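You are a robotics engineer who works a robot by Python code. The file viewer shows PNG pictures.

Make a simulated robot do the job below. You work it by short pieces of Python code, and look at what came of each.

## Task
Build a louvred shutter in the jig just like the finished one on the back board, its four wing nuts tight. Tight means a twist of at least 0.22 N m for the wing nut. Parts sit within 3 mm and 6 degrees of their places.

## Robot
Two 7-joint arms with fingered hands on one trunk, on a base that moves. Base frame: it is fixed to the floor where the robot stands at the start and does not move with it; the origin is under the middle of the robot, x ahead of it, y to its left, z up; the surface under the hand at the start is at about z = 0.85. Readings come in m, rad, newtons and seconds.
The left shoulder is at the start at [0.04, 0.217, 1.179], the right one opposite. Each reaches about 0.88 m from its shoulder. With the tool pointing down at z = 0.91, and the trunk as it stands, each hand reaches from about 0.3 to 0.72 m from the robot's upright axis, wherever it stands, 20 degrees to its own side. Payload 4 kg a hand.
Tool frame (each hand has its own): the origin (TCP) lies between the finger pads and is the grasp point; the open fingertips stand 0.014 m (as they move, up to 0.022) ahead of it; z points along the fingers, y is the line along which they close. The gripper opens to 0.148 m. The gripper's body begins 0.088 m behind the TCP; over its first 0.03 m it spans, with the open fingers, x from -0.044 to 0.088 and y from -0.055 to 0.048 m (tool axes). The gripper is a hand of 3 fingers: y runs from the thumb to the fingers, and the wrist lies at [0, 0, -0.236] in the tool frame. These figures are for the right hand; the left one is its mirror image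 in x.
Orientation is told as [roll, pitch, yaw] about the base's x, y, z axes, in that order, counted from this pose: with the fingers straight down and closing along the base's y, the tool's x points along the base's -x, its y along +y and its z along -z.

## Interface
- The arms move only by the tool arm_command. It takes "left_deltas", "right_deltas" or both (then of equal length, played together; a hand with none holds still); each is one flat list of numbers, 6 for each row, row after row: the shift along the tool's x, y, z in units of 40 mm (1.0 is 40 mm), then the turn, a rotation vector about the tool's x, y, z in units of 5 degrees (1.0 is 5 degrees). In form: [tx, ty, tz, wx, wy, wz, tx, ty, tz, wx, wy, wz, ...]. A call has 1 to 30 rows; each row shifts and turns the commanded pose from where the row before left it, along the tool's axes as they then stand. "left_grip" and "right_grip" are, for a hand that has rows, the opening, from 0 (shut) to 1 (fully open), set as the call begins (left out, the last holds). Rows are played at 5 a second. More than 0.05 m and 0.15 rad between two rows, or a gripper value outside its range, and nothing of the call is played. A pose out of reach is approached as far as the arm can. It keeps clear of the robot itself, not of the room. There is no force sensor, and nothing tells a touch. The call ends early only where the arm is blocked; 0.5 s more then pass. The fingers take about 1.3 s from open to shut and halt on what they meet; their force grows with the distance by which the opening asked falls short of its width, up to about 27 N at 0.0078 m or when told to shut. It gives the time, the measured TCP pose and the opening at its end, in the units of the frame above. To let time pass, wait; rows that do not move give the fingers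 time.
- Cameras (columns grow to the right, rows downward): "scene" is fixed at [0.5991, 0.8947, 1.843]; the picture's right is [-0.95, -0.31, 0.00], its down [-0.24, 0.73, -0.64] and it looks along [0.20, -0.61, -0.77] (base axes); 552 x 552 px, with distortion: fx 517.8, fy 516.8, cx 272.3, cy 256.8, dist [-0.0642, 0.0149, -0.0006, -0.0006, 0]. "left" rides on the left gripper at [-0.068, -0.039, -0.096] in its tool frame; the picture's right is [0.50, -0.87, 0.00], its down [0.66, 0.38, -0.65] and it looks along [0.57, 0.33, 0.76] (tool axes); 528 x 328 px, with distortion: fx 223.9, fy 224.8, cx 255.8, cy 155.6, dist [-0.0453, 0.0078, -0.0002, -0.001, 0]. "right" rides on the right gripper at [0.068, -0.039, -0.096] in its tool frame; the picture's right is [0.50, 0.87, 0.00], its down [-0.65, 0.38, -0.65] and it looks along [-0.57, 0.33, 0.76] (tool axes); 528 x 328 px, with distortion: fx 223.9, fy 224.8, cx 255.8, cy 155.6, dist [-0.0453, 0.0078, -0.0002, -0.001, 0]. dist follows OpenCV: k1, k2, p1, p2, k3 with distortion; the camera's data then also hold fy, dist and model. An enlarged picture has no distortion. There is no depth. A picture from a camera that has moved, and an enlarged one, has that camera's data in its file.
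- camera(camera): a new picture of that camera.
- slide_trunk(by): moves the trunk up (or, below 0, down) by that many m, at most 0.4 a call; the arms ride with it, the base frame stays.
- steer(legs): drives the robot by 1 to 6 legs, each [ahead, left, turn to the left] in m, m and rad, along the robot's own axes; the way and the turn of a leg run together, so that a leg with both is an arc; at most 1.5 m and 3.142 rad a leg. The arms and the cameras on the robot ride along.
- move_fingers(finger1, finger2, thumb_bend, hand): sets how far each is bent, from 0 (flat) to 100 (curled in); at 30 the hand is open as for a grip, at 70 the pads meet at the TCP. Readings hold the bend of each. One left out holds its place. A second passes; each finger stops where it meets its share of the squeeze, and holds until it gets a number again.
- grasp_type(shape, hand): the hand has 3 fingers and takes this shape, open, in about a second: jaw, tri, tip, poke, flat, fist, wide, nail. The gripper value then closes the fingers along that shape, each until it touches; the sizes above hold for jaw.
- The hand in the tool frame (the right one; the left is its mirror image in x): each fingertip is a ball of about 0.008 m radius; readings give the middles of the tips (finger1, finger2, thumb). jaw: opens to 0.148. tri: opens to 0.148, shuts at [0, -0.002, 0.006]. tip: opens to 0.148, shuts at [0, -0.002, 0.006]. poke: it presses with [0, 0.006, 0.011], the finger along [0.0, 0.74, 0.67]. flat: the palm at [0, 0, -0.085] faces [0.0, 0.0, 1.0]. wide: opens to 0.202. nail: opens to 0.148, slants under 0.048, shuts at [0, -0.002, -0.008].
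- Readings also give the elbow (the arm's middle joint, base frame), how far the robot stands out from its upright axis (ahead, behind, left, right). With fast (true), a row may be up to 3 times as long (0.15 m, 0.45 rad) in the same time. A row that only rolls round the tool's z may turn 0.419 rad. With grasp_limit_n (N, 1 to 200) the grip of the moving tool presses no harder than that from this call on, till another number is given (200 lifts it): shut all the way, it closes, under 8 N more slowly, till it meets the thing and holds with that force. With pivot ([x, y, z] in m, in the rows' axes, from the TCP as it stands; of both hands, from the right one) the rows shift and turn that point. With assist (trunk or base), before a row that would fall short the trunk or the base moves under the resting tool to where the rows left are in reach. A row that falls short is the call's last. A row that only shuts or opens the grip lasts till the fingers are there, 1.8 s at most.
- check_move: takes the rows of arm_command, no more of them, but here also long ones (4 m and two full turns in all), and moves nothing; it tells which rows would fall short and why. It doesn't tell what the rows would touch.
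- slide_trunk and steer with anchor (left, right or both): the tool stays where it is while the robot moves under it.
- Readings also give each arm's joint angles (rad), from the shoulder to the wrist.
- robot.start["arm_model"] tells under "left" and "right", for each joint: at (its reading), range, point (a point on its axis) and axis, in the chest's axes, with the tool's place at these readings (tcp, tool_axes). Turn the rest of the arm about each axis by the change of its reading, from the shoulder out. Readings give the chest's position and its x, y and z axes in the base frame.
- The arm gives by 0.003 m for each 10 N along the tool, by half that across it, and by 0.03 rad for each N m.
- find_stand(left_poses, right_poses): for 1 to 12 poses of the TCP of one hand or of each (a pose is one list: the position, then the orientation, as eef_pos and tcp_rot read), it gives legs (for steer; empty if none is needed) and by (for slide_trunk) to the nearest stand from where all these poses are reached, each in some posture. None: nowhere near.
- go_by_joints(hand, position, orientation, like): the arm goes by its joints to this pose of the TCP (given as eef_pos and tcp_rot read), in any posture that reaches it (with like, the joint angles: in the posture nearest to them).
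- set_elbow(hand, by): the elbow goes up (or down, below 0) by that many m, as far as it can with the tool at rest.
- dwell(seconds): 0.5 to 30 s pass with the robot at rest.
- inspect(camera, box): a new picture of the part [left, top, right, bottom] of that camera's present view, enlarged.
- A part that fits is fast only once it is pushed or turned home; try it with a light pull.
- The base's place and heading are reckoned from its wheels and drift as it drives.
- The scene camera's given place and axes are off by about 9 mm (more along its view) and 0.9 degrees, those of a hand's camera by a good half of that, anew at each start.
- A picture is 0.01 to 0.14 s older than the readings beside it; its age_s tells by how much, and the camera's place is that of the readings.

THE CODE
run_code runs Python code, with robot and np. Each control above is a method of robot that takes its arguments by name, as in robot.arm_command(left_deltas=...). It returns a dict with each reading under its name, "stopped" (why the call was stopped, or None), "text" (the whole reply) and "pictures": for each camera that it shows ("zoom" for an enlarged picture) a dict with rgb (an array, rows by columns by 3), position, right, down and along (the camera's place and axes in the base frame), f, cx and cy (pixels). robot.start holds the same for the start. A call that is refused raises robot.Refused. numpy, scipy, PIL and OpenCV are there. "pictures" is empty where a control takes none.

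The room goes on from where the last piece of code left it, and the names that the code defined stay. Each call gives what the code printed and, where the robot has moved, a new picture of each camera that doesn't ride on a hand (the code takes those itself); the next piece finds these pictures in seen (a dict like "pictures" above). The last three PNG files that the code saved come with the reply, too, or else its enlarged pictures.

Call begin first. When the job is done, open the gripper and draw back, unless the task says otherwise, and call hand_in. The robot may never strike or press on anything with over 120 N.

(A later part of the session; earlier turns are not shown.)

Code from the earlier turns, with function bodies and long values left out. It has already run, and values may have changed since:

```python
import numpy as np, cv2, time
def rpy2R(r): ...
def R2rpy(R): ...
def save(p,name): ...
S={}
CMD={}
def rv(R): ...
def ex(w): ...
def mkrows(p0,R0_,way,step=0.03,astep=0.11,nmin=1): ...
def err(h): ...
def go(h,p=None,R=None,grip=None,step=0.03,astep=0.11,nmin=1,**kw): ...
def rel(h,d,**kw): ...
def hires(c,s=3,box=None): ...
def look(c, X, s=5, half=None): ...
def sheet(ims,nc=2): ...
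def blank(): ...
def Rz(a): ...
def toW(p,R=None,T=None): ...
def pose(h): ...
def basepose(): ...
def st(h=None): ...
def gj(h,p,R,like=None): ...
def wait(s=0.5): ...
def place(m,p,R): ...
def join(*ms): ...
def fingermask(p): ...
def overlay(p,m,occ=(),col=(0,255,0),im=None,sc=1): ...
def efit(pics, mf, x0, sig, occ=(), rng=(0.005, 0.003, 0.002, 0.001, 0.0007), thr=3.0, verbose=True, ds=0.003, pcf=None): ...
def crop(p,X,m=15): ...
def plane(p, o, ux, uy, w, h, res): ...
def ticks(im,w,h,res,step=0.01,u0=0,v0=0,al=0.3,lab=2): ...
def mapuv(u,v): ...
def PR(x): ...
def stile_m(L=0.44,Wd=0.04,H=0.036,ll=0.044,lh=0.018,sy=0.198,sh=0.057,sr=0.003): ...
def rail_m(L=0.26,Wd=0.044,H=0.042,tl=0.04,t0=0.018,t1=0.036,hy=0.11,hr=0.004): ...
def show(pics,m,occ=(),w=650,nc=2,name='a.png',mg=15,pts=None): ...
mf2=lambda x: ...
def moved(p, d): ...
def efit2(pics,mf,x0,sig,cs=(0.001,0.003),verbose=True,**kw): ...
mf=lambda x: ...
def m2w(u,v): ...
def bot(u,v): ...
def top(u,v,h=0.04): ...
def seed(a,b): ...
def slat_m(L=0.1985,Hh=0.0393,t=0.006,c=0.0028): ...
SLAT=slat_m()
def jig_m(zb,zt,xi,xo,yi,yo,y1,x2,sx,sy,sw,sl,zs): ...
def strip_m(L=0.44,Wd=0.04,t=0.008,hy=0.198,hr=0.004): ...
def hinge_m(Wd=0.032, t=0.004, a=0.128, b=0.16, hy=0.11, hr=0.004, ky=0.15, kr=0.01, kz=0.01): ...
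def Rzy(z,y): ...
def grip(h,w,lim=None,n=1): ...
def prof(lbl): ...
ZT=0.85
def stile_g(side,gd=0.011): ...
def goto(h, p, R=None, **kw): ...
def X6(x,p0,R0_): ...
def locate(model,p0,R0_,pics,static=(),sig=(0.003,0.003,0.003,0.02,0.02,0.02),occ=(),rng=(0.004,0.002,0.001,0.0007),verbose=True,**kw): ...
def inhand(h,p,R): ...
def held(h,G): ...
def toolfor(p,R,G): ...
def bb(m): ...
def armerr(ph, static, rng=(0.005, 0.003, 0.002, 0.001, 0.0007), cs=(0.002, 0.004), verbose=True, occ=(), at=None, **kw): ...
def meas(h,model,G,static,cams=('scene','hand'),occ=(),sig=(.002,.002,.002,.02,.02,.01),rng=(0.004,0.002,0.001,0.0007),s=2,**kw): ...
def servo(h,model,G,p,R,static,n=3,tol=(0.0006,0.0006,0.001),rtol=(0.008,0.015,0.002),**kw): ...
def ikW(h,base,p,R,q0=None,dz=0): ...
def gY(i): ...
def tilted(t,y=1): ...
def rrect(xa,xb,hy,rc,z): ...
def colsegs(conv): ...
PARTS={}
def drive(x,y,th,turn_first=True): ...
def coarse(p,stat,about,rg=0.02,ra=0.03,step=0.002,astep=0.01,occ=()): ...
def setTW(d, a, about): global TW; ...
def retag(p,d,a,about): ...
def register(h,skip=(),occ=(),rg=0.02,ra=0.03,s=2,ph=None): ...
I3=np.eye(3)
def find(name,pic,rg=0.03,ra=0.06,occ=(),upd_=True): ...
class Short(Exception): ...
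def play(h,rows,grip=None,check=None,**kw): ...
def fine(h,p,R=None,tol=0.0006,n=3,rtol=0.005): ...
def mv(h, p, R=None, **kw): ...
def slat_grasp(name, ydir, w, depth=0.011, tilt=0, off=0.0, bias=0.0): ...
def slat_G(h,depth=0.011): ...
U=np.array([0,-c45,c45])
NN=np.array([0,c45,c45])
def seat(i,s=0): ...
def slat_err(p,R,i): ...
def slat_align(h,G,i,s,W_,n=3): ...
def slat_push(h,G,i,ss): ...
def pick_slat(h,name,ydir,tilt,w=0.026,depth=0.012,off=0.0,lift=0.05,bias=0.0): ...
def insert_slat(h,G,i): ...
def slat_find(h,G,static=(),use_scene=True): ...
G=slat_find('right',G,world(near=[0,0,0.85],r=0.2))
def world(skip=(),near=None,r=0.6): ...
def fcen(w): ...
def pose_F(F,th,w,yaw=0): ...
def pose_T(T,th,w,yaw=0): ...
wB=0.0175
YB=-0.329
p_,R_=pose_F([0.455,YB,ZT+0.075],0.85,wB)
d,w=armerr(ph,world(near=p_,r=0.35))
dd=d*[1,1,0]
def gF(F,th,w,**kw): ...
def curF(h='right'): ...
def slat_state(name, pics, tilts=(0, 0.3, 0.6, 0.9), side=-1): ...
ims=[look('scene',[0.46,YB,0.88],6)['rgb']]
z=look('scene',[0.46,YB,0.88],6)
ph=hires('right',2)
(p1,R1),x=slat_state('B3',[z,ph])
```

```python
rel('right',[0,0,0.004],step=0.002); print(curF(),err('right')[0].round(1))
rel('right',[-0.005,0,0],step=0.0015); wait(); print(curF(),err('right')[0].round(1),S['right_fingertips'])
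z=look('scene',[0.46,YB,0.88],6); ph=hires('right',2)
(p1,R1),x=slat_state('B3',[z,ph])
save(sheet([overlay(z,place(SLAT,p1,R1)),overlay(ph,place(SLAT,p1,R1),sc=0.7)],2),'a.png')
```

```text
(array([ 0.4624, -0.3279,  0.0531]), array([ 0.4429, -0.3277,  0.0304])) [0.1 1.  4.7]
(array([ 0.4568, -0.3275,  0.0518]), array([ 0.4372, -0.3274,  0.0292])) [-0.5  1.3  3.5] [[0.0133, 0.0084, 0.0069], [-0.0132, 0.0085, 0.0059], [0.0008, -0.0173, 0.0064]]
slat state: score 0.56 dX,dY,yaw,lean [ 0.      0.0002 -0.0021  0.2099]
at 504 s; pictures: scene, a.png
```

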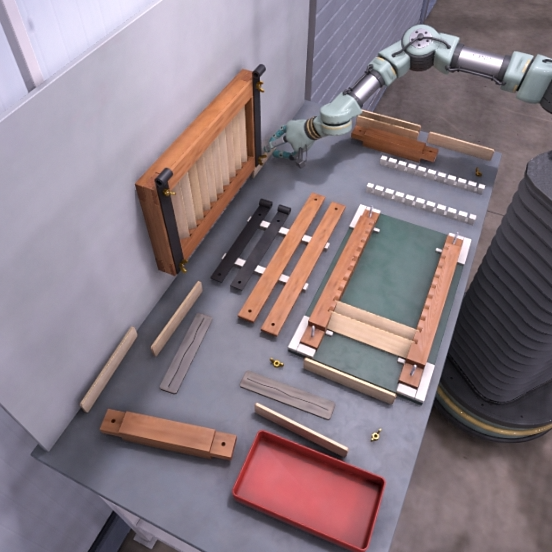

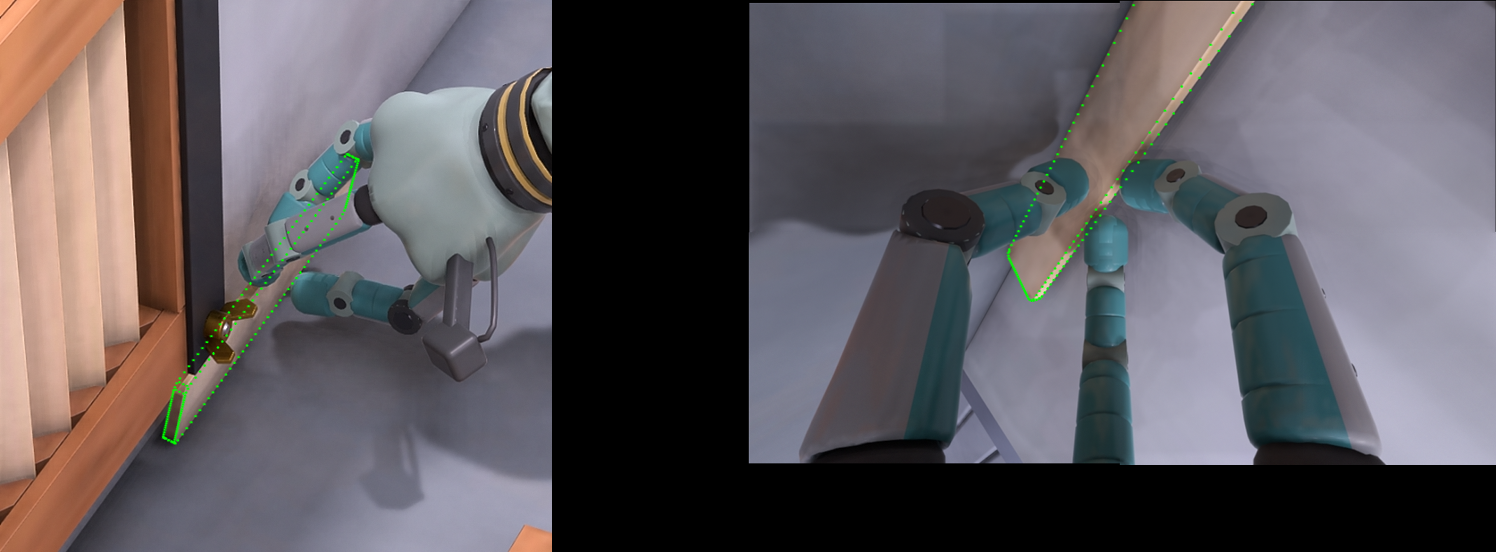

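```python
rel('right',[0,0,0.003],step=0.002); print(curF(),err('right')[0].round(1))
def rotT(h,dth,dT=(0,0,0),n=4,axis=(0,-1,0)):
    pc,Rc=CMD[h];t=fcen(S[h+'_opening'])[1];T=pc+Rc@t;way=[]
    for k in range(1,n+1):
        R=ex(np.array(axis,float)*dth*k/n)@Rc;way.append((T+np.array(dT)*k/n-R@t,R))
    return play(h,mkrows(pc,Rc,way))
rotT('right',0.12,(0.001,0,0)); wait(); print(curF(),err('right')[0].round(1),R2rpy(pose('right')[1]))
z=look('scene',[0.46,YB,0.88],6); ph=hires('right',2)
(p1,R1),x=slat_state('B3',[z,ph])
save(sheet([overlay(z,place(SLAT,p1,R1)),overlay(ph,place(SLAT,p1,R1),sc=0.7)],2),'a.png')
```

```text
(array([ 0.458 , -0.3276,  0.0531]), array([ 0.4379, -0.3275,  0.0301])) [0.6 1.3 1.7]
(array([ 0.4541, -0.329 ,  0.0532]), array([ 0.4369, -0.3288,  0.0282])) [-1.4 -0.1 -0.4] [ 0.968   0.007  -1.5747]
slat state: score 0.27 dX,dY,yaw,lean [ 0.0004 -0.0017  0.0086  0.3083]
at 507 s; pictures: scene, a.png
```

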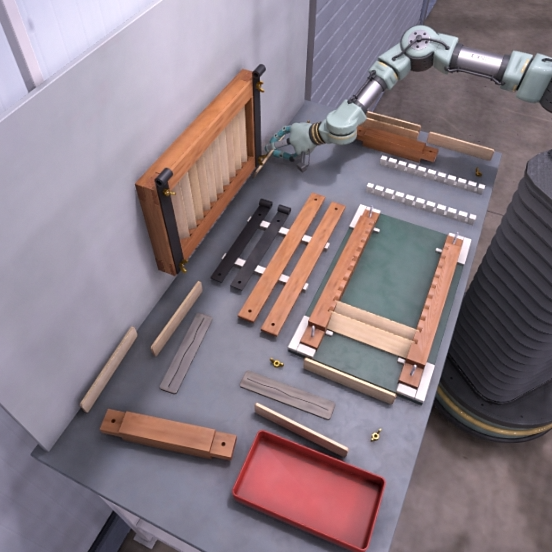

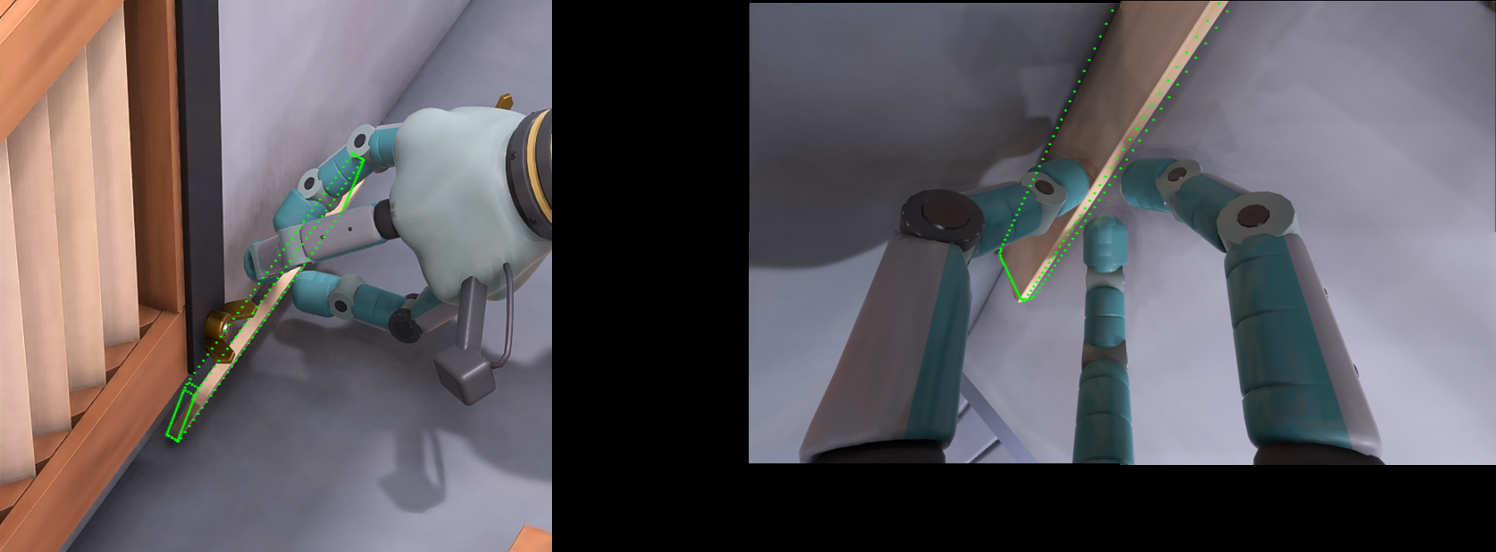

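```python
(p1,R1),x=slat_state('B3',[z,ph],tilts=(0.42,0.48,0.54,0.6))
rotT('right',-0.2,(0.0015,0,-0.004),n=5); wait(); print(curF(),R2rpy(pose('right')[1]))
z1=look('scene',[0.46,YB,0.88],6)
rotT('right',-0.14,(0.002,0,-0.0065),n=5); wait(); print(curF(),err('right')[0].round(1),R2rpy(pose('right')[1]))
z=look('scene',[0.46,YB,0.88],6); ph=hires('right',2)
(p1,R1),x=slat_state('B3',[z,ph],tilts=np.arange(0.4,1.0,0.07))
save(sheet([overlay(z,place(SLAT,p1,R1)),overlay(ph,place(SLAT,p1,R1),sc=0.7)],2),'a.png')
```

```text
slat state: score 0.49 dX,dY,yaw,lean [ 0.0009 -0.0018  0.0167  0.4419]
(array([ 0.46  , -0.3275,  0.0457]), array([ 0.4383, -0.3274,  0.0245])) [ 0.772   0.004  -1.5747]
(array([ 0.4677, -0.33  ,  0.0352]), array([ 0.4433, -0.3298,  0.0172])) [ 1.4 -1.2 -0.8] [ 0.637   0.002  -1.5777]
slat state: score 0.76 dX,dY,yaw,lean [ 0.     -0.      0.0016  0.4478]
at 511 s; pictures: scene, a.png
```

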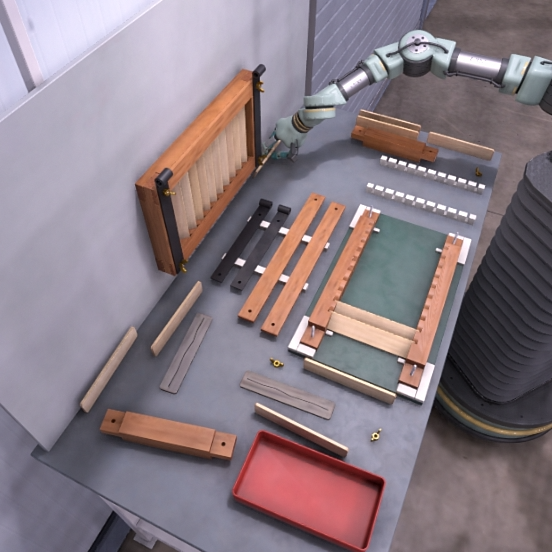

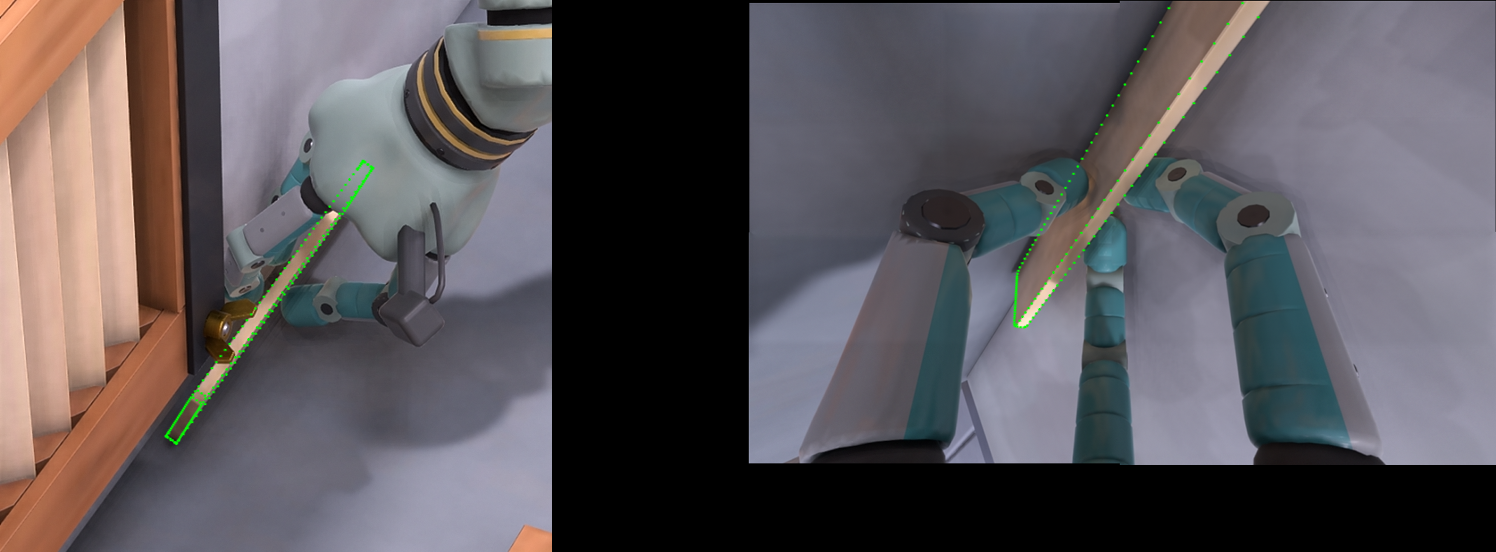

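```python
grip('right',0,lim=10); wait(1.0); print(S['right_opening'],S['right_fingertips'])
assert S['right_opening']>0.003
rel('right',[-0.03,0,0.03],step=0.008); rel('right',[-0.05,-0.005,0.04],step=0.02); del PARTS['B3']
def carry_insert(i,via=()):
    for p_,R_ in via: go('right',p_,R_)
    G=slat_G('right',0.009); go('right',*toolfor(*seat(i,0.11),G)); wait()
    G=slat_find('right',G,world(near=[0,0,0.85],r=0.2)); carry_insert.G=G
    assert abs(G[0][0])<0.03 and 0.022<G[0][2]<0.04 and np.abs(rv(G[1]@slat_G('right')[1].T)).max()<0.2
    return insert_slat('right',G,i)
ok=carry_insert(2,[([0.3,-0.33,1.0],[0.3,0,4.3]),([0.1,-0.1,1.02],[0,0,np.pi])])
```

```text
0.0054 [[0.006, 0.0046, 0.0045], [-0.0063, 0.0048, 0.0047], [0.0, -0.0123, 0.0055]]
slat_find 0.79 [(1084, 734), (898, 682)] [ 0.0039 -0.0011  0.0326] [-0.0804 -0.0299  0.0137]
right [-0.0037  0.0262  0.9293] [-0.864  0.035  3.14 ] open 0.006 err [-2.4 -1.4 -3.9] [ -3. -12.   8.] q [ 1.21  0.66 -1.38  1.9  -2.66  1.07  0.38] elb [ 0.1  -0.41  1.08]
X -0.0  n 0.3 1.6  s 59.6 59.4 roll -2 [(991, 657), (705, 559)]
X 0.1  n 0.6 0.9  s 50.8 51.1 roll 5 [(988, 666), (668, 544)]
 s 0.043 X -1.0  n 0.5 0.7  s 44.2 44.7 roll 4 defl along 1.4
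 s 0.036 X -0.4  n 2.3 2.3  s 34.5 35.1 roll 4 defl along 0.3
 s 0.028 X 0.2  n -0.1 0.7  s 28.3 28.9 roll 4 defl along 0.9
X -1.3  n 0.1 2.7  s 32.0 27.2 roll 42
NOT OK
at 534 s; pictures: scene, b.png
```

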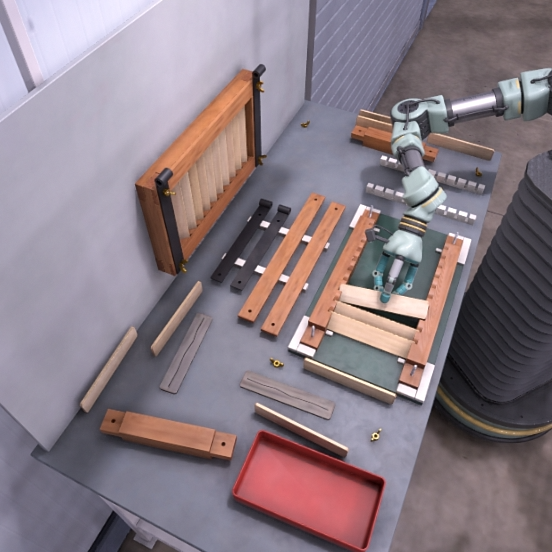

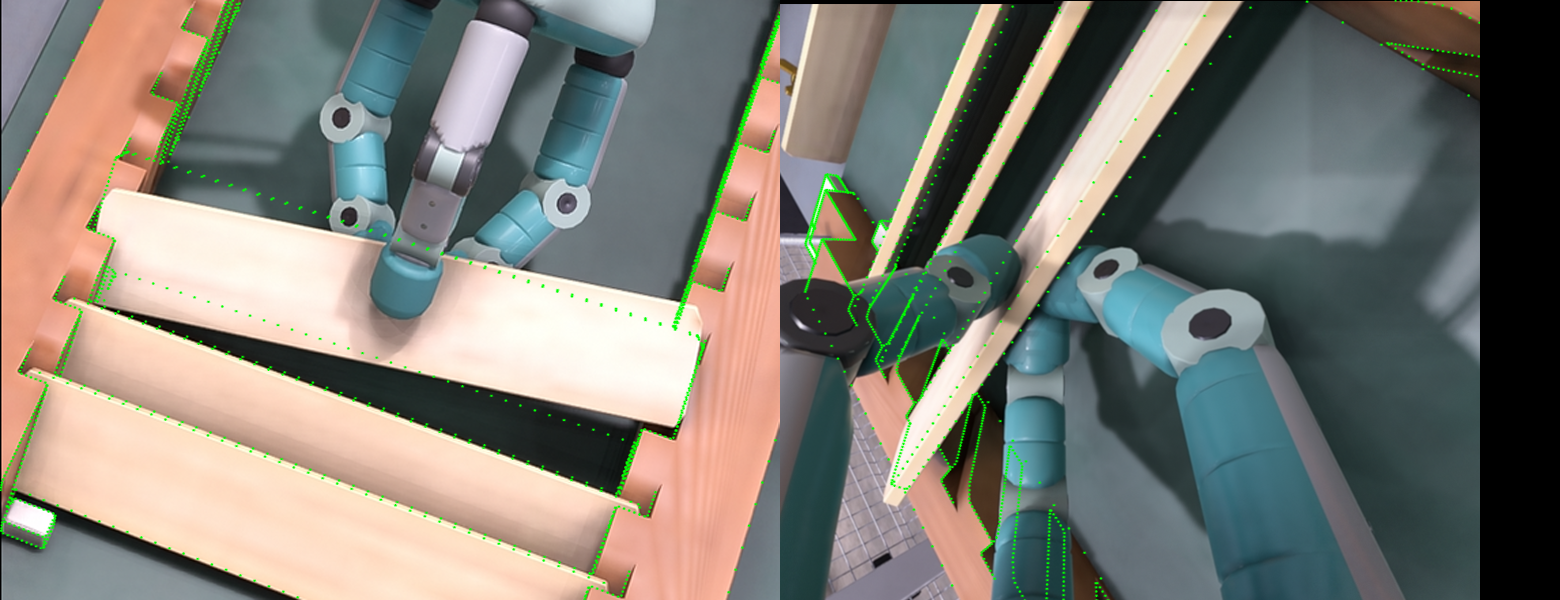

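```python
rel('right',U*0.03,step=0.005); rel('right',U*0.035,step=0.01); wait()
G0=carry_insert.G; p0,R0_=held('right',G0); c=p0+R0_[:,2]*0.028; R=ex(NN*(-0.15))@R0_
print(slat_err(c-R[:,2]*0.028,R,2))
G=inhand('right',c-R[:,2]*0.028,R)
W_=world(near=[0,0,0.85],r=0.2)
G=slat_find('right',G,W_); print(slat_err(*held('right',G),2))
show(locate.pc,locate.m,w=600,pts=bb(place(SLAT,*held('right',G))),mg=70)
```

```text
X 2.5  n -4.0 -3.7  s 81.0 109.6 roll 2
slat_find 0.74 [(1051, 729), (809, 613)] [ 0.0024 -0.0032  0.0337] [-0.0804 -0.1084  0.0139]
X -3.3  n -2.1 -1.3  s 101.3 86.7 roll 1
at 537 s; pictures: scene, a.png
```

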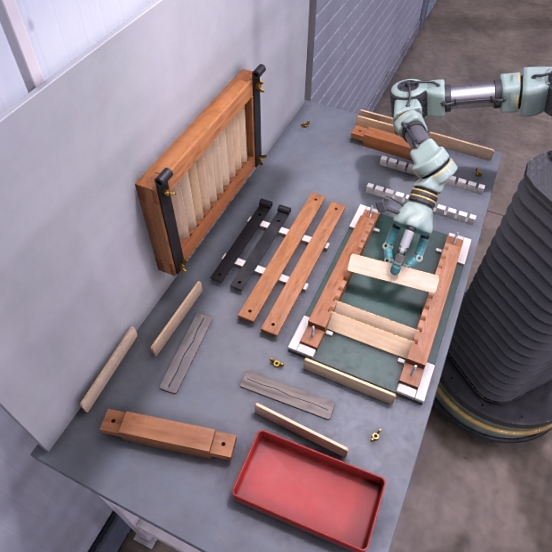

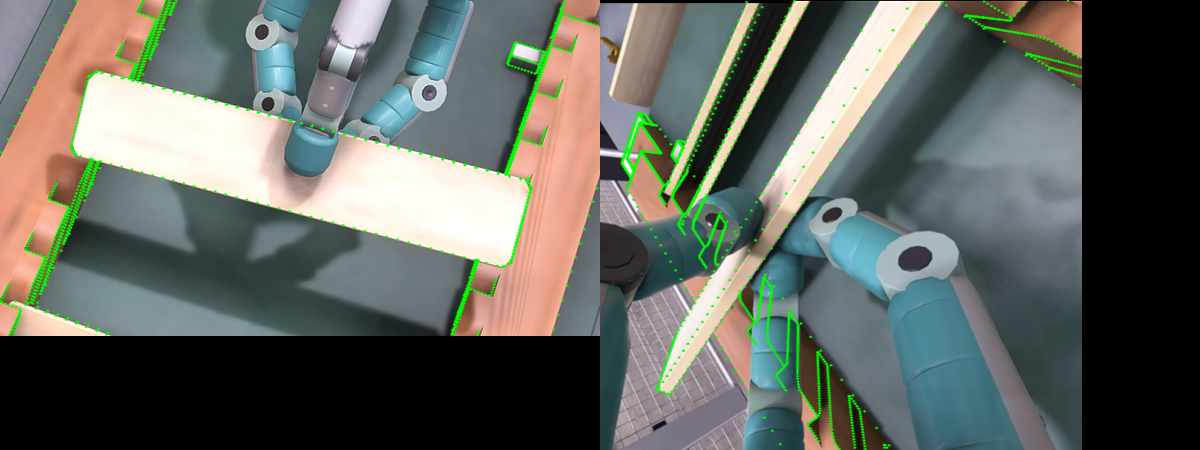

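```python
def seat2(i,s,dx=0,a=0):
    p,R=seat(i,s); return p+[dx,0,0],ex(NN*a)@R
def ends(p,R,i):
    p0,R0_=seat(i);e=[(p+R[:,1]*sg*0.095-(p0+R0_[:,1]*sg*0.095)) for sg in(-1,1)]
    return (p-p0)[0],np.array([x@NN for x in e]),np.array([x@U for x in e]),rv(R@R0_.T)[0]
def insert_slat(h,G,i):
    W_=world(near=[0,0,0.85],r=0.2);A=0.05
    def M(G,**kw):
        wait();p1,R1=meas(h,SLAT,G,W_,sig=(.003,.003,.003,.05,.05,.05),verbose=False,**kw);print('  meas',slat_err(p1,R1,i),efit.info)
        insert_slat.G=inhand(h,p1,R1);return insert_slat.G,ends(p1,R1,i)
    def bad():
        print('NOT OK'); show(locate.pc,locate.m,w=700,pts=bb(place(SLAT,*held(h,insert_slat.G))),mg=110,name='b.png'); return False
    def to(G,s,dx,a,k=1.0):
        pt,Rt=toolfor(*seat2(i,s,dx,a),G);pm,Rm=pose(h);d=pt-pm;d=U*(d@U)+k*(d-U*(d@U))
        mv(h,pm+d,Rt if np.linalg.norm(rv(Rt@Rm.T))>0.006 else None,step=0.003,check=False)
    goto(h,*toolfor(*seat2(i,0.066,-0.002,A),G),step=0.015); st(h)
    G,e=M(G,rng=(0.006,0.004,0.002,0.001,0.0007))
    for k in range(4):
        to(G,0.056,-0.002,A,0.8); G,e=M(G)
        if -0.004<e[0]<-0.0005 and np.abs(e[1]).max()<0.0012 and abs(e[3])<0.035: break
    else: return bad()
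    to(G,0.0445,-0.002,A,0.5); print('  lead in',slat_err(*held(h,G),i))
    for k in range(3):
        x=ends(*held(h,G),i)[0]
        if x>0.0007: break
        rel(h,[0.0013-x,0,0],step=0.0015,check=False)
    G,e=M(G)
    if e[2][1]>0.0435 or e[0]<-0.0002: return bad()
    a=(e[2][0]-e[2][1])/0.19
    rel(h,-U*(e[2][0]-0.039)+NN*(-e[1].mean()*0.5),step=0.003,check=False)
    G,e=M(G,rng=(0.006,0.004,0.002,0.001,0.0007))
    if e[2][0]>0.0425 or e[2][1]<0.015: return bad()
    to(G,0.026,0,0,0.6); G,e=M(G,rng=(0.006,0.004,0.002,0.001,0.0007))
    if e[2].max()>0.034: return bad()
    to(G,0.012,0,0,0.6); print('  in',slat_err(*held(h,G),i))
    grip(h,0.02); wait(); rel(h,U*0.06,step=0.015); wait()
    p0,R0_=seat(i)
    z=look('scene',bb(place(SLAT,p0,R0_)),6,20); ph=hires(h,2)
    p1,R1=locate(SLAT,p0+U*0.001,R0_,[z,ph],W_,sig=(.002,.002,.002,.03,.02,.01),rng=(0.004,0.002,0.001,0.0007),verbose=False); print('final',slat_err(p1,R1,i),efit.info)
    PARTS['s%d'%i]=(SLAT,p1,R1)
    show(locate.pc[:1],locate.m,w=600,nc=1,pts=bb(place(SLAT,p1,R1)),mg=70,name='b.png')
    return True
ok=insert_slat('right',G,2)
```

```text
right [-0.0077  0.0207  0.9331] [-0.867  0.05   3.108] open 0.0059 err [-4.2 -1.6 -4. ] [-3. -8.  2.] q [ 1.22  0.66 -1.38  1.95 -2.73  1.13  0.43] elb [ 0.1  -0.41  1.08]
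  meas X -3.3  n -1.0 -0.8  s 69.6 60.8 roll 4 [(988, 673), (697, 537)]
  meas X -1.5  n -0.1 0.2  s 61.1 52.2 roll 5 [(975, 657), (678, 512)]
  lead in X -2.2  n -0.0 0.6  s 51.2 40.8 roll -1
  meas X 1.4  n -0.4 0.4  s 50.5 39.2 roll 3 [(964, 617), (673, 503)]
  meas X 1.8  n 0.6 0.4  s 30.2 35.0 roll -5 [(962, 617), (625, 464)]
  meas X 2.1  n 0.0 0.2  s 18.5 34.7 roll 4 [(918, 577), (600, 431)]
NOT OK
at 549 s; pictures: scene, b.png
```

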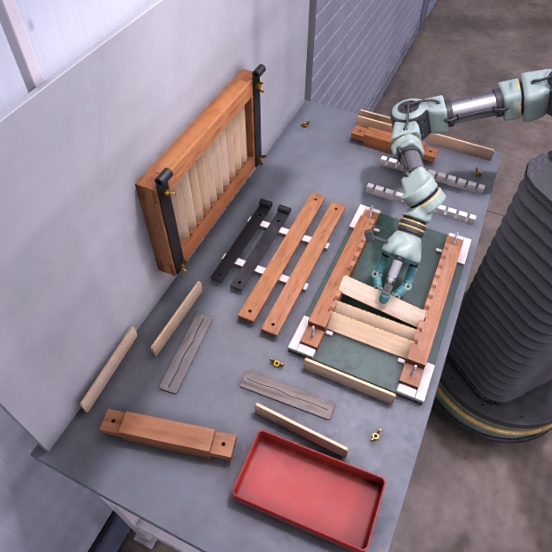

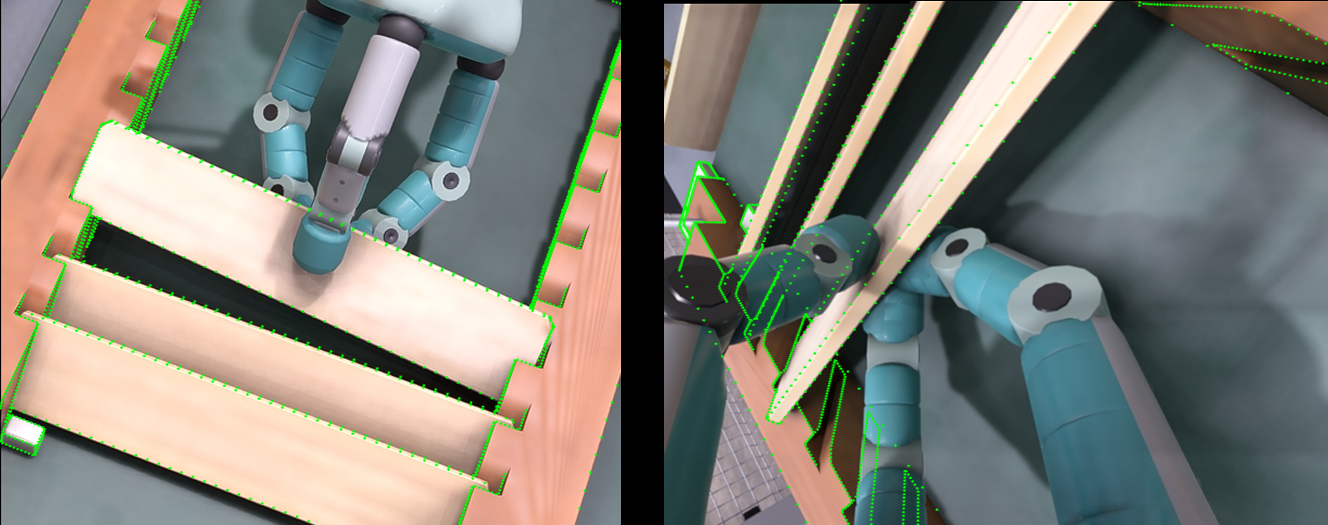

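```python
def slat_finish(h,i):
    W_=world(near=[0,0,0.85],r=0.2)
    grip(h,0.02); wait(); rel(h,U*0.06,step=0.015); wait()
    p0,R0_=seat(i)
    z=look('scene',bb(place(SLAT,p0,R0_)),6,20); ph=hires(h,2)
    p1,R1=locate(SLAT,p0+U*0.001,R0_,[z,ph],W_,sig=(.002,.002,.002,.03,.02,.01),rng=(0.004,0.002,0.001,0.0007),verbose=False); print('final',slat_err(p1,R1,i),efit.info)
    PARTS['s%d'%i]=(SLAT,p1,R1)
    show(locate.pc[:1],locate.m,w=600,nc=1,pts=bb(place(SLAT,p1,R1)),mg=70,name='b.png')
rel('right',[-0.0018,0,0]); slat_finish('right',2)
```

```text
final X -0.0  n 0.6 0.5  s 0.9 1.0 roll 16 [(873, 581), (815, 565)]
at 554 s; pictures: scene, b.png
```

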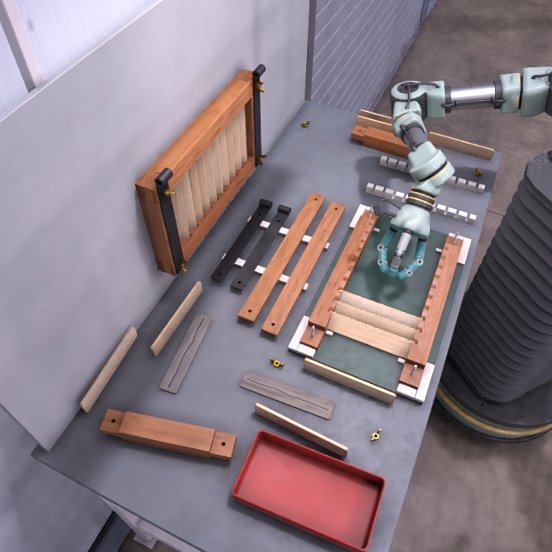

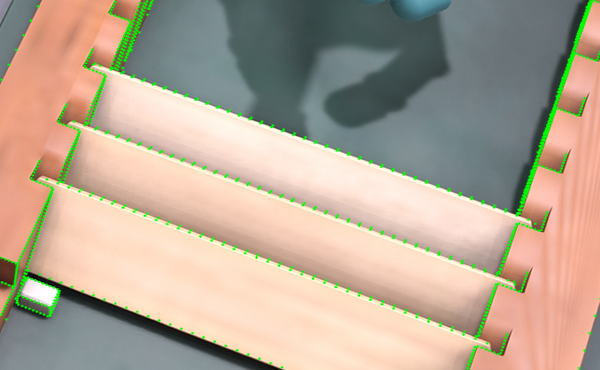

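```python
def insert_slat(h,G,i):
    W_=world(near=[0,0,0.85],r=0.2);DX=0.0003
    def M(G,**kw):
        wait();p1,R1=meas(h,SLAT,G,W_,sig=(.003,.003,.003,.05,.05,.05),verbose=False,**kw);print('  meas',slat_err(p1,R1,i),efit.info)
        insert_slat.G=inhand(h,p1,R1);insert_slat.q=efit.info[0][1]/efit.info[0][0];return insert_slat.G,ends(p1,R1,i)
    def bad():
        print('NOT OK'); show(locate.pc,locate.m,w=700,pts=bb(place(SLAT,*held(h,insert_slat.G))),mg=110,name='b.png'); return False
    def to(G,s,dx,a,k=1.0,rot=True):
        pt,Rt=toolfor(*seat2(i,s,dx,a),G);pm,Rm=pose(h)
        if not(rot and np.linalg.norm(rv(Rt@Rm.T))>0.007): Rt=None;pt=pm+seat2(i,s,dx,a)[0]-held(h,G)[0]
        d=pt-pm;d=U*(d@U)+k*(d-U*(d@U));mv(h,pm+d,Rt,step=0.003,check=False)
    goto(h,*toolfor(*seat2(i,0.064,DX),G),step=0.015); st(h)
    G,e=M(G,rng=(0.006,0.004,0.002,0.001,0.0007))
    for s in(0.056,0.051,0.049,0.049,0.049):
        to(G,s,DX,0,0.8); G,e=M(G)
        if s<0.052 and abs(e[0]-DX)<0.0008 and np.abs(e[1]).max()<0.0012 and abs(e[3])<0.035: break
    else: return bad()
    to(G,0.040,DX,0,0.3,False); print('  read',slat_err(*held(h,G),i))
    to(G,0.031,DX,0,0.7,False); G,e=M(G,rng=(0.008,0.005,0.003,0.002,0.001,0.0007))
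    if e[2].max()>0.037 or e[2].min()<0.024: return bad()
    if abs(e[2][0]-e[2][1])<0.004: to(G,0.024,DX,0,0.7,False)
    slat_finish(h,i); return True
for base in([-0.45,-0.3,0.15],[-0.45,-0.27,0.3],[-0.44,-0.25,0.1]):
    print(base)
    for k,(p,R) in {'R3':slat_grasp('R3',[0,1,0],0.024,tilt=0.25),'R2':slat_grasp('R2',[0,-1,0],0.026),'R1':slat_grasp('R1',[0,-1,0],0.026),'i3':toolfor(*seat(3,0.02),slat_G('right')),'i5up':toolfor(*seat(5,0.11),slat_G('right'))}.items():
        q,e,el=ikW('right',base,p,R); print('  ',k,round(e*1e3,1),q.round(2),el.round(2))
blank()
```

```text
[-0.45, -0.3, 0.15]
   R3 0.0 [ 1.34  0.87 -1.35  1.01 -2.02  1.77  1.29] [-0.09 -0.73  1.13]
   R2 0.0 [ 1.59  0.8  -1.84  1.18 -1.93  1.61 -1.53] [-0.07 -0.71  1.18]
   R1 0.0 [ 1.62  1.31 -1.86  2.2  -2.19  1.64 -1.01] [-0.21 -0.83  1.18]
   i3 0.1 [ 1.22 -0.02 -1.43  1.39 -2.15  1.   -0.35] [-0.04 -0.42  1.06]
   i5up 0.0 [ 1.28  0.33 -1.34  1.82 -2.12  1.14 -0.3 ] [-0.03 -0.55  1.09]
[-0.45, -0.27, 0.3]
   R3 0.0 [ 1.33  1.16 -1.42  1.12 -1.89  1.69  1.28] [-0.09 -0.72  1.14]
   R2 0.0 [ 1.63  1.09 -1.89  1.31 -1.94  1.59 -1.53] [-0.07 -0.7   1.18]
   R1 0.0 [ 1.46  1.63 -1.7   2.24 -2.21  1.66 -1.13] [-0.23 -0.81  1.18]
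   i3 0.0 [ 1.21  0.25 -1.42  1.65 -2.26  1.01 -0.17] [-0.   -0.43  1.06]
   i5up 0.0 [ 1.26  0.6  -1.32  2.02 -2.15  1.13 -0.2 ] [-0.   -0.55  1.09]
[-0.44, -0.25, 0.1]
   R3 0.0 [ 1.37  0.84 -1.39  0.88 -2.    1.79  1.12] [-0.09 -0.69  1.13]
   R2 0.0 [ 1.59  0.8  -1.85  1.11 -1.91  1.6  -1.65] [-0.08 -0.68  1.18]
   R1 0.0 [ 1.65  1.37 -1.89  2.13 -2.17  1.63 -1.17] [-0.24 -0.8   1.18]
   i3 0.1 [ 1.21  0.07 -1.44  1.55 -2.17  1.02 -0.32] [-0.04 -0.42  1.06]
   i5up 0.0 [ 1.27  0.41 -1.33  1.91 -2.08  1.15 -0.35] [-0.03 -0.55  1.09]
at 554 s; pictures: z.png
```

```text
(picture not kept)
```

```python
def home_right(yaw,loc=(0.46,-0.2,1.08)):
    p=toW(Rz(S['robot x, y, heading'][2])@np.array(loc)+[S['robot x, y, heading'][0],S['robot x, y, heading'][1],0])
    q,e,el=ikW('right',basepose(),p,rpy2R([0,0,yaw]),q0=[2.0,0.7,-1.7,1.8,-1.95,2.1,float(np.clip(1.6-(yaw-basepose()[2]),-2.8,2.8))])
    gj('right',p,[0,0,yaw],like=q)
go('right',[0.0,-0.08,1.06],[0,0,np.pi]); home_right(np.pi-0.6); st('right')
drive(-0.45,-0.3,0.14,turn_first=False)
go('right',[0.05,-0.5,1.03],[0,0,0.6],grip=1); wait(); ph=register('right'); assert register.ok
go('right',[0.17,-0.6,0.99],[0,0,0.0])
G=pick_slat('right','R3',[0,1,0],0.25,w=0.023,bias=-0.0005)
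```

```text
right [ 0.0164 -0.1713  1.0795] [-0.003 -0.001  2.543] open 0.0213 err [0. 0. 0.] [0. 0. 0.] q [ 1.93  0.72 -1.61  1.85 -1.96  2.07  0.34] elb [ 0.11 -0.44  1.28]
drive None [-0.446  -0.3044  0.1413]
register: shift mm [-1.8 -5.9] turn mrad -7.5 dz 0.9 tilt [-1.6  4.8] score 9.31/7.76 [(1463, 859)] base [-0.4463 -0.3065  0.1359]
right [ 0.1855 -0.6253  0.9201] [ 0.25  -0.001 -0.003] open 0.0236 err [ 0.8 -0.4 -1.2] [-0. -1.  1.] q [ 1.44  0.89 -1.4   1.08 -2.01  1.82  1.32] elb [-0.09 -0.75  1.15]
armerr mm [ 0.8  0.4 -0.6] mrad [1.5 5.7 0.1] sd [0.2 0.1 0.2 0.4 0.5 0.4] [(682, 449)]
gripped 0.0086 [[0.0047, 0.0046, 0.005], [-0.0072, 0.0039, 0.0042], [0.0001, -0.0128, 0.0054]]
loc [ 0.1844 -0.6212  0.9038] rot [ 0.2156 -0.2208  1.5996] d [ 0.1  0.2  3.  26.5 -7.2 42.1] sd [0.2 0.2 0.1 4.9 1.4 1.4] [(685, 598), (695, 383)] [[2.0, 0.8, -1.8]]
G [-0.0001 -0.0036  0.0301] [-0.0265  0.0035 -0.0425]
at 577 s; pictures: scene, a.png
```

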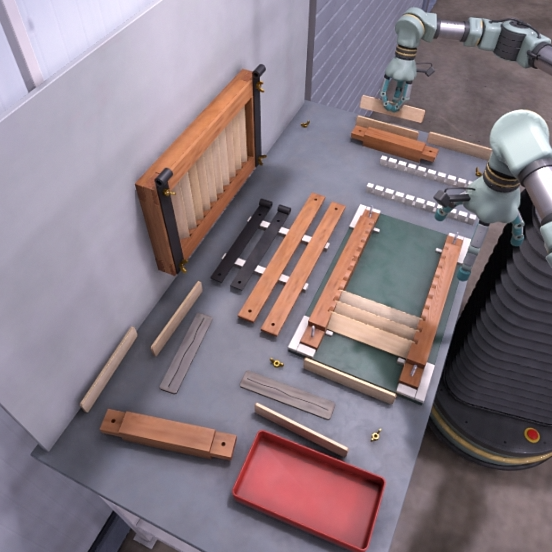

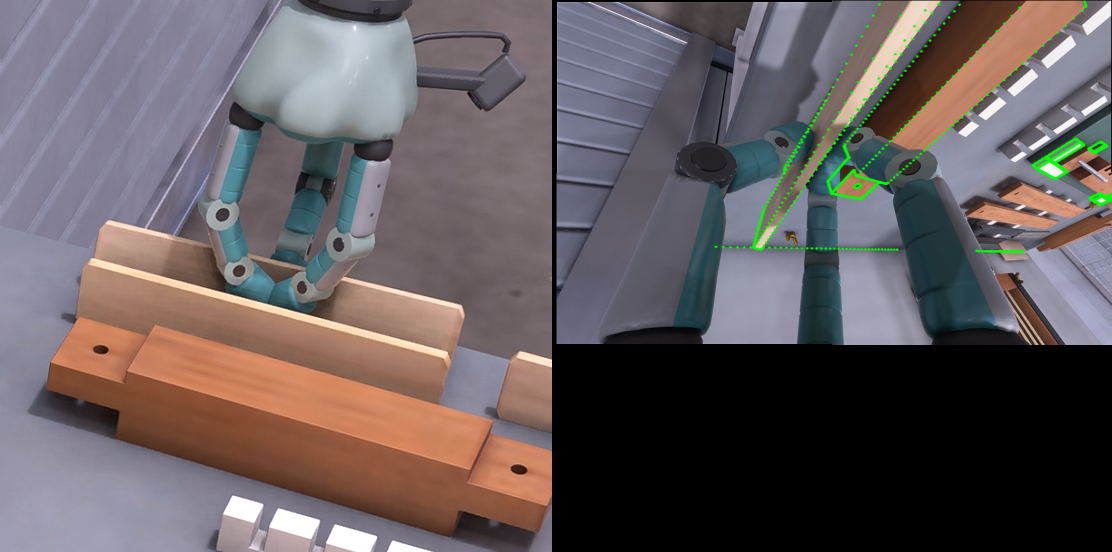

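```python
go('left',[-0.21,0.1,1.15]); st('left')
ok=carry_insert(3,[([0.15,-0.55,1.0],[0,0,0.3]),([0.08,-0.35,1.02],[0,0,1.7]),([0.03,-0.15,1.02],[0,0,np.pi])])
```

```text
left [-0.2088  0.0996  1.1498] [ 0.006 -0.004  1.029] open 0.1477 err [ 1.2 -0.4 -0.2] [-0. -0.  0.] q [ 2.48  1.3  -1.82  2.18 -2.    2.53 -0.73] elb [-0.4   0.27  1.28]
slat_find 0.8 [(1073, 767), (972, 690)] [-0.001  -0.0052  0.0314] [-0.0476 -0.0458 -0.0143]
right [ 0.0028 -0.0102  0.9297] [-0.831  0.025  3.105] open 0.0081 err [-0.2 -2.4 -1.5] [-3. -4.  2.] q [ 1.24  0.07 -1.4   1.58 -2.26  1.03 -0.2 ] elb [-0.03 -0.46  1.06]
  meas X 0.9  n 0.3 0.7  s 62.9 63.0 roll -2 [(1048, 701), (819, 639)]
  meas X 0.6  n -0.7 -0.5  s 56.0 56.0 roll -1 [(1029, 673), (797, 619)]
  meas X -0.3  n 0.6 -0.0  s 50.2 51.2 roll 2 [(1040, 677), (772, 605)]
  read X -0.8  n 2.3 1.7  s 39.5 40.5 roll 0
  meas X 1.7  n -0.2 -0.4  s 31.2 33.4 roll 7 [(1000, 632), (732, 562)]
final X -0.0  n 0.9 1.0  s 0.5 0.4 roll 25 [(945, 620), (892, 665)]
at 605 s; pictures: scene, b.png
```

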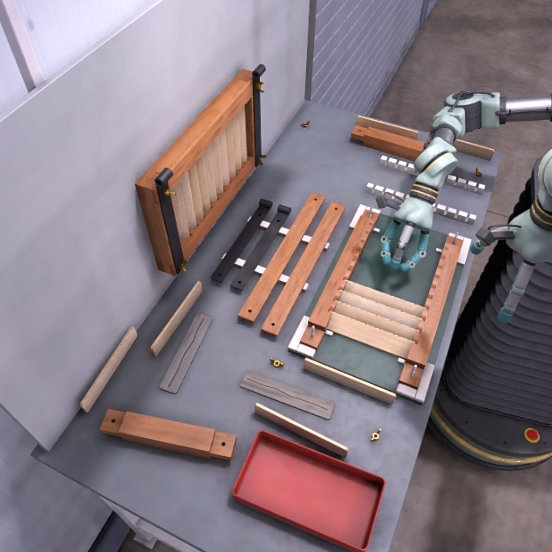

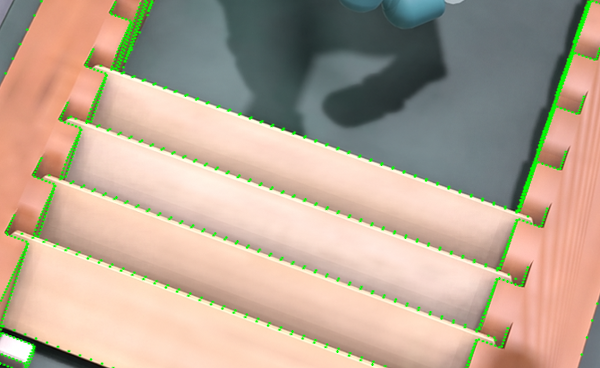

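```python
go('right',[0.03,-0.18,1.02],[0,0,np.pi]); go('right',[0.17,-0.58,0.98],[0,0,np.pi])
z=look('scene',bb(place(*PARTS['R2'])),6); find('R2',z,rg=0.004,ra=0.02,occ=place(*PARTS['railR'])[1])
G=pick_slat('right','R2',[0,-1,0],0.0,w=0.025)
ok=carry_insert(4,[([0.15,-0.55,1.0],[0,0,np.pi]),([0.03,-0.18,1.02],[0,0,np.pi])])
```

```text
loc [ 0.1824 -0.5931  0.85  ] rot [0.     0.     1.5716] d [0.2 0.2 0.  0.  0.  1.7] sd [0.1 0.1 0.  0.  0.  2.4] [(123, 112)] []
R2 score 13.74 0
right [ 0.1827 -0.5977  0.918 ] [ 0.001  0.    -3.14 ] open 0.0264 err [ 0.2 -1.4 -1.4] [-1. -0.  0.] q [ 1.71  0.78 -1.92  1.23 -1.88  1.64 -1.52] elb [-0.07 -0.72  1.2 ]
armerr mm [-0.1  0.6 -0.1] mrad [ 0.5  1.1 -0.1] sd [0.5 0.4 0.3 2.4 1.4 0.6] [(413, 332)]
gripped 0.006 [[0.0044, 0.0033, 0.005], [-0.0055, 0.0056, 0.005], [0.0005, -0.013, 0.0063]]
loc [ 0.1815 -0.596   0.9   ] rot [-0.0504 -0.0453 -1.5318] d [ -1.4  -0.2   1.7 -60.2   3.2  37.2] sd [0.1 0.2 0.2 4.1 2.2 1.9] [(563, 517), (436, 318)] [[0.5, 0.2, 0.2]]
G [-0.0014 -0.0038  0.0322] [-0.0602 -0.0033 -0.0372]
slat_find 0.77 [(979, 667), (1076, 525)] [-0.0004 -0.0044  0.0343] [-0.0691 -0.0203 -0.0583]
right [ 0.0005 -0.0449  0.9309] [-0.851 -0.026  3.093] open 0.0052 err [-1.6 -2.9 -3. ] [-7. -7.  7.] q [ 1.21  0.17 -1.37  1.68 -2.23  1.03 -0.2 ] elb [-0.03 -0.5   1.05]
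  meas X 0.0  n 1.4 -1.0  s 66.6 64.1 roll 1 [(1059, 740), (915, 719)]
  meas X -0.1  n -0.5 -1.2  s 56.1 55.3 roll 6 [(1062, 725), (867, 699)]
  meas X 0.8  n 4.3 6.2  s 51.8 52.4 roll -15 [(1054, 687), (851, 664)]
  meas X 0.4  n 3.1 3.4  s 46.9 50.8 roll 81 [(1094, 785), (822, 619)]
  meas X 0.7  n 3.2 7.2  s 47.1 52.9 roll 72 [(1097, 759), (849, 606)]
  meas X 0.8  n -1.8 8.5  s 47.0 53.6 roll 38 [(1041, 701), (858, 585)]
NOT OK
at 641 s; pictures: scene, a.png, b.png
```

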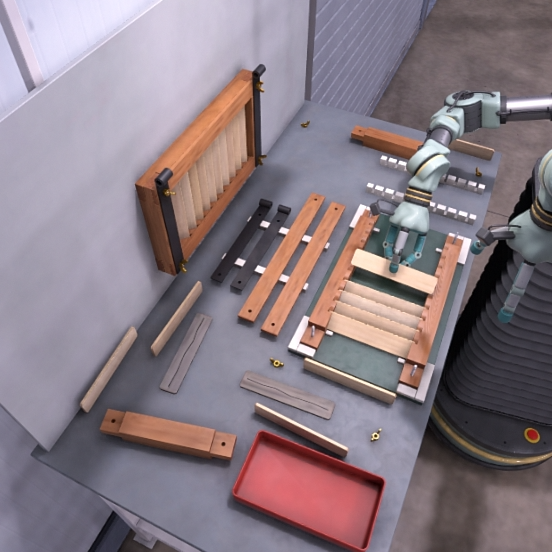

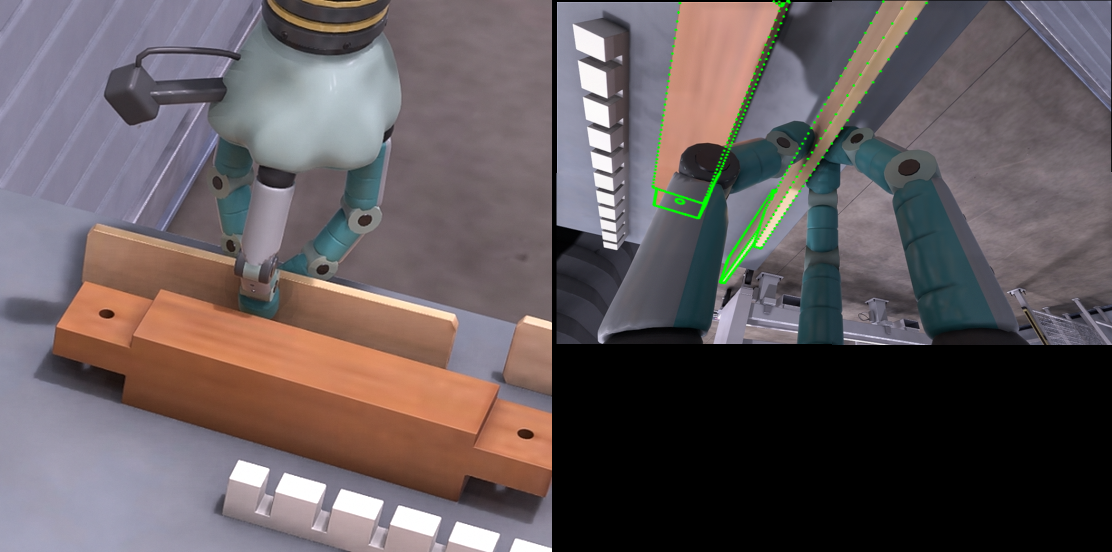

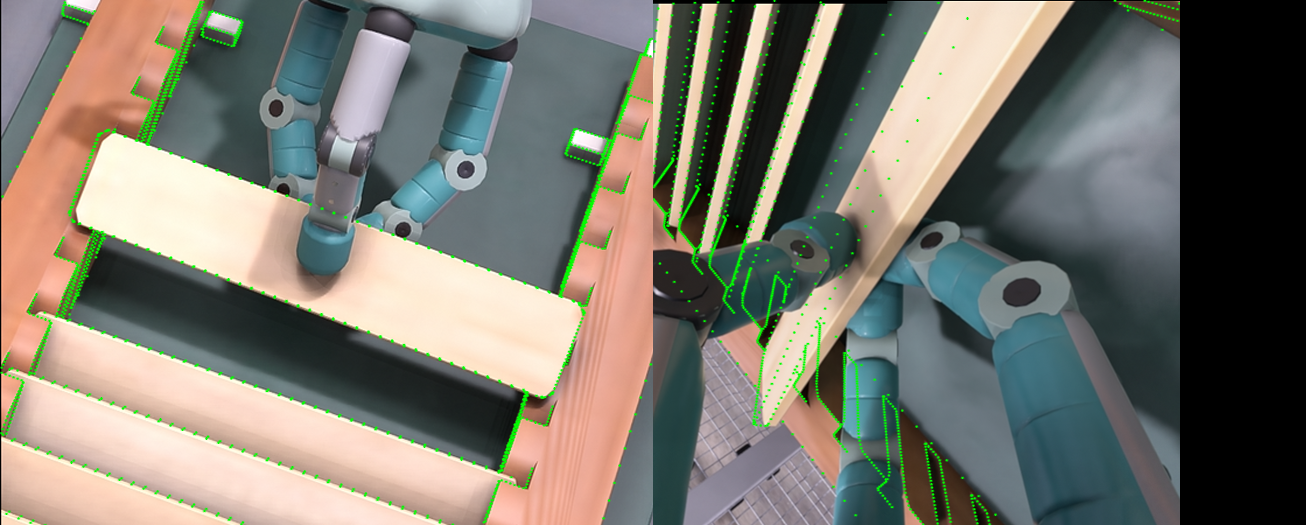

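```python
rel('right',U*0.02+[0,0,0.015],step=0.006); rel('right',U*0.03,step=0.01); wait(); st('right'); print(S['right_fingertips'])
W_=world(near=[0,0,0.85],r=0.2)
G=slat_find('right',insert_slat.G,W_); print(slat_err(*held('right',G),4))
show(locate.pc,locate.m,w=700,pts=bb(place(SLAT,*held('right',G))),mg=70)
```

```text
right [ 0.0005 -0.0714  0.9667] [-0.712 -0.061  3.096] open 0.006 err [-1.9 -0.6 -1.6] [ 1. -1.  1.] q [ 1.36  0.18 -1.38  1.69 -2.11  1.21 -0.23] elb [-0.02 -0.51  1.1 ]
[[0.0056, 0.0037, 0.0055], [-0.0055, 0.0033, 0.0038], [0.0002, -0.0131, 0.0053]]
slat_find 0.72 [(1042, 761), (1026, 713)] [-0.0007 -0.0203  0.0309] [ 0.1063  0.0166 -0.0784]
X 0.5  n 16.7 16.7  s 108.9 110.3 roll 34
at 645 s; pictures: scene, a.png
```

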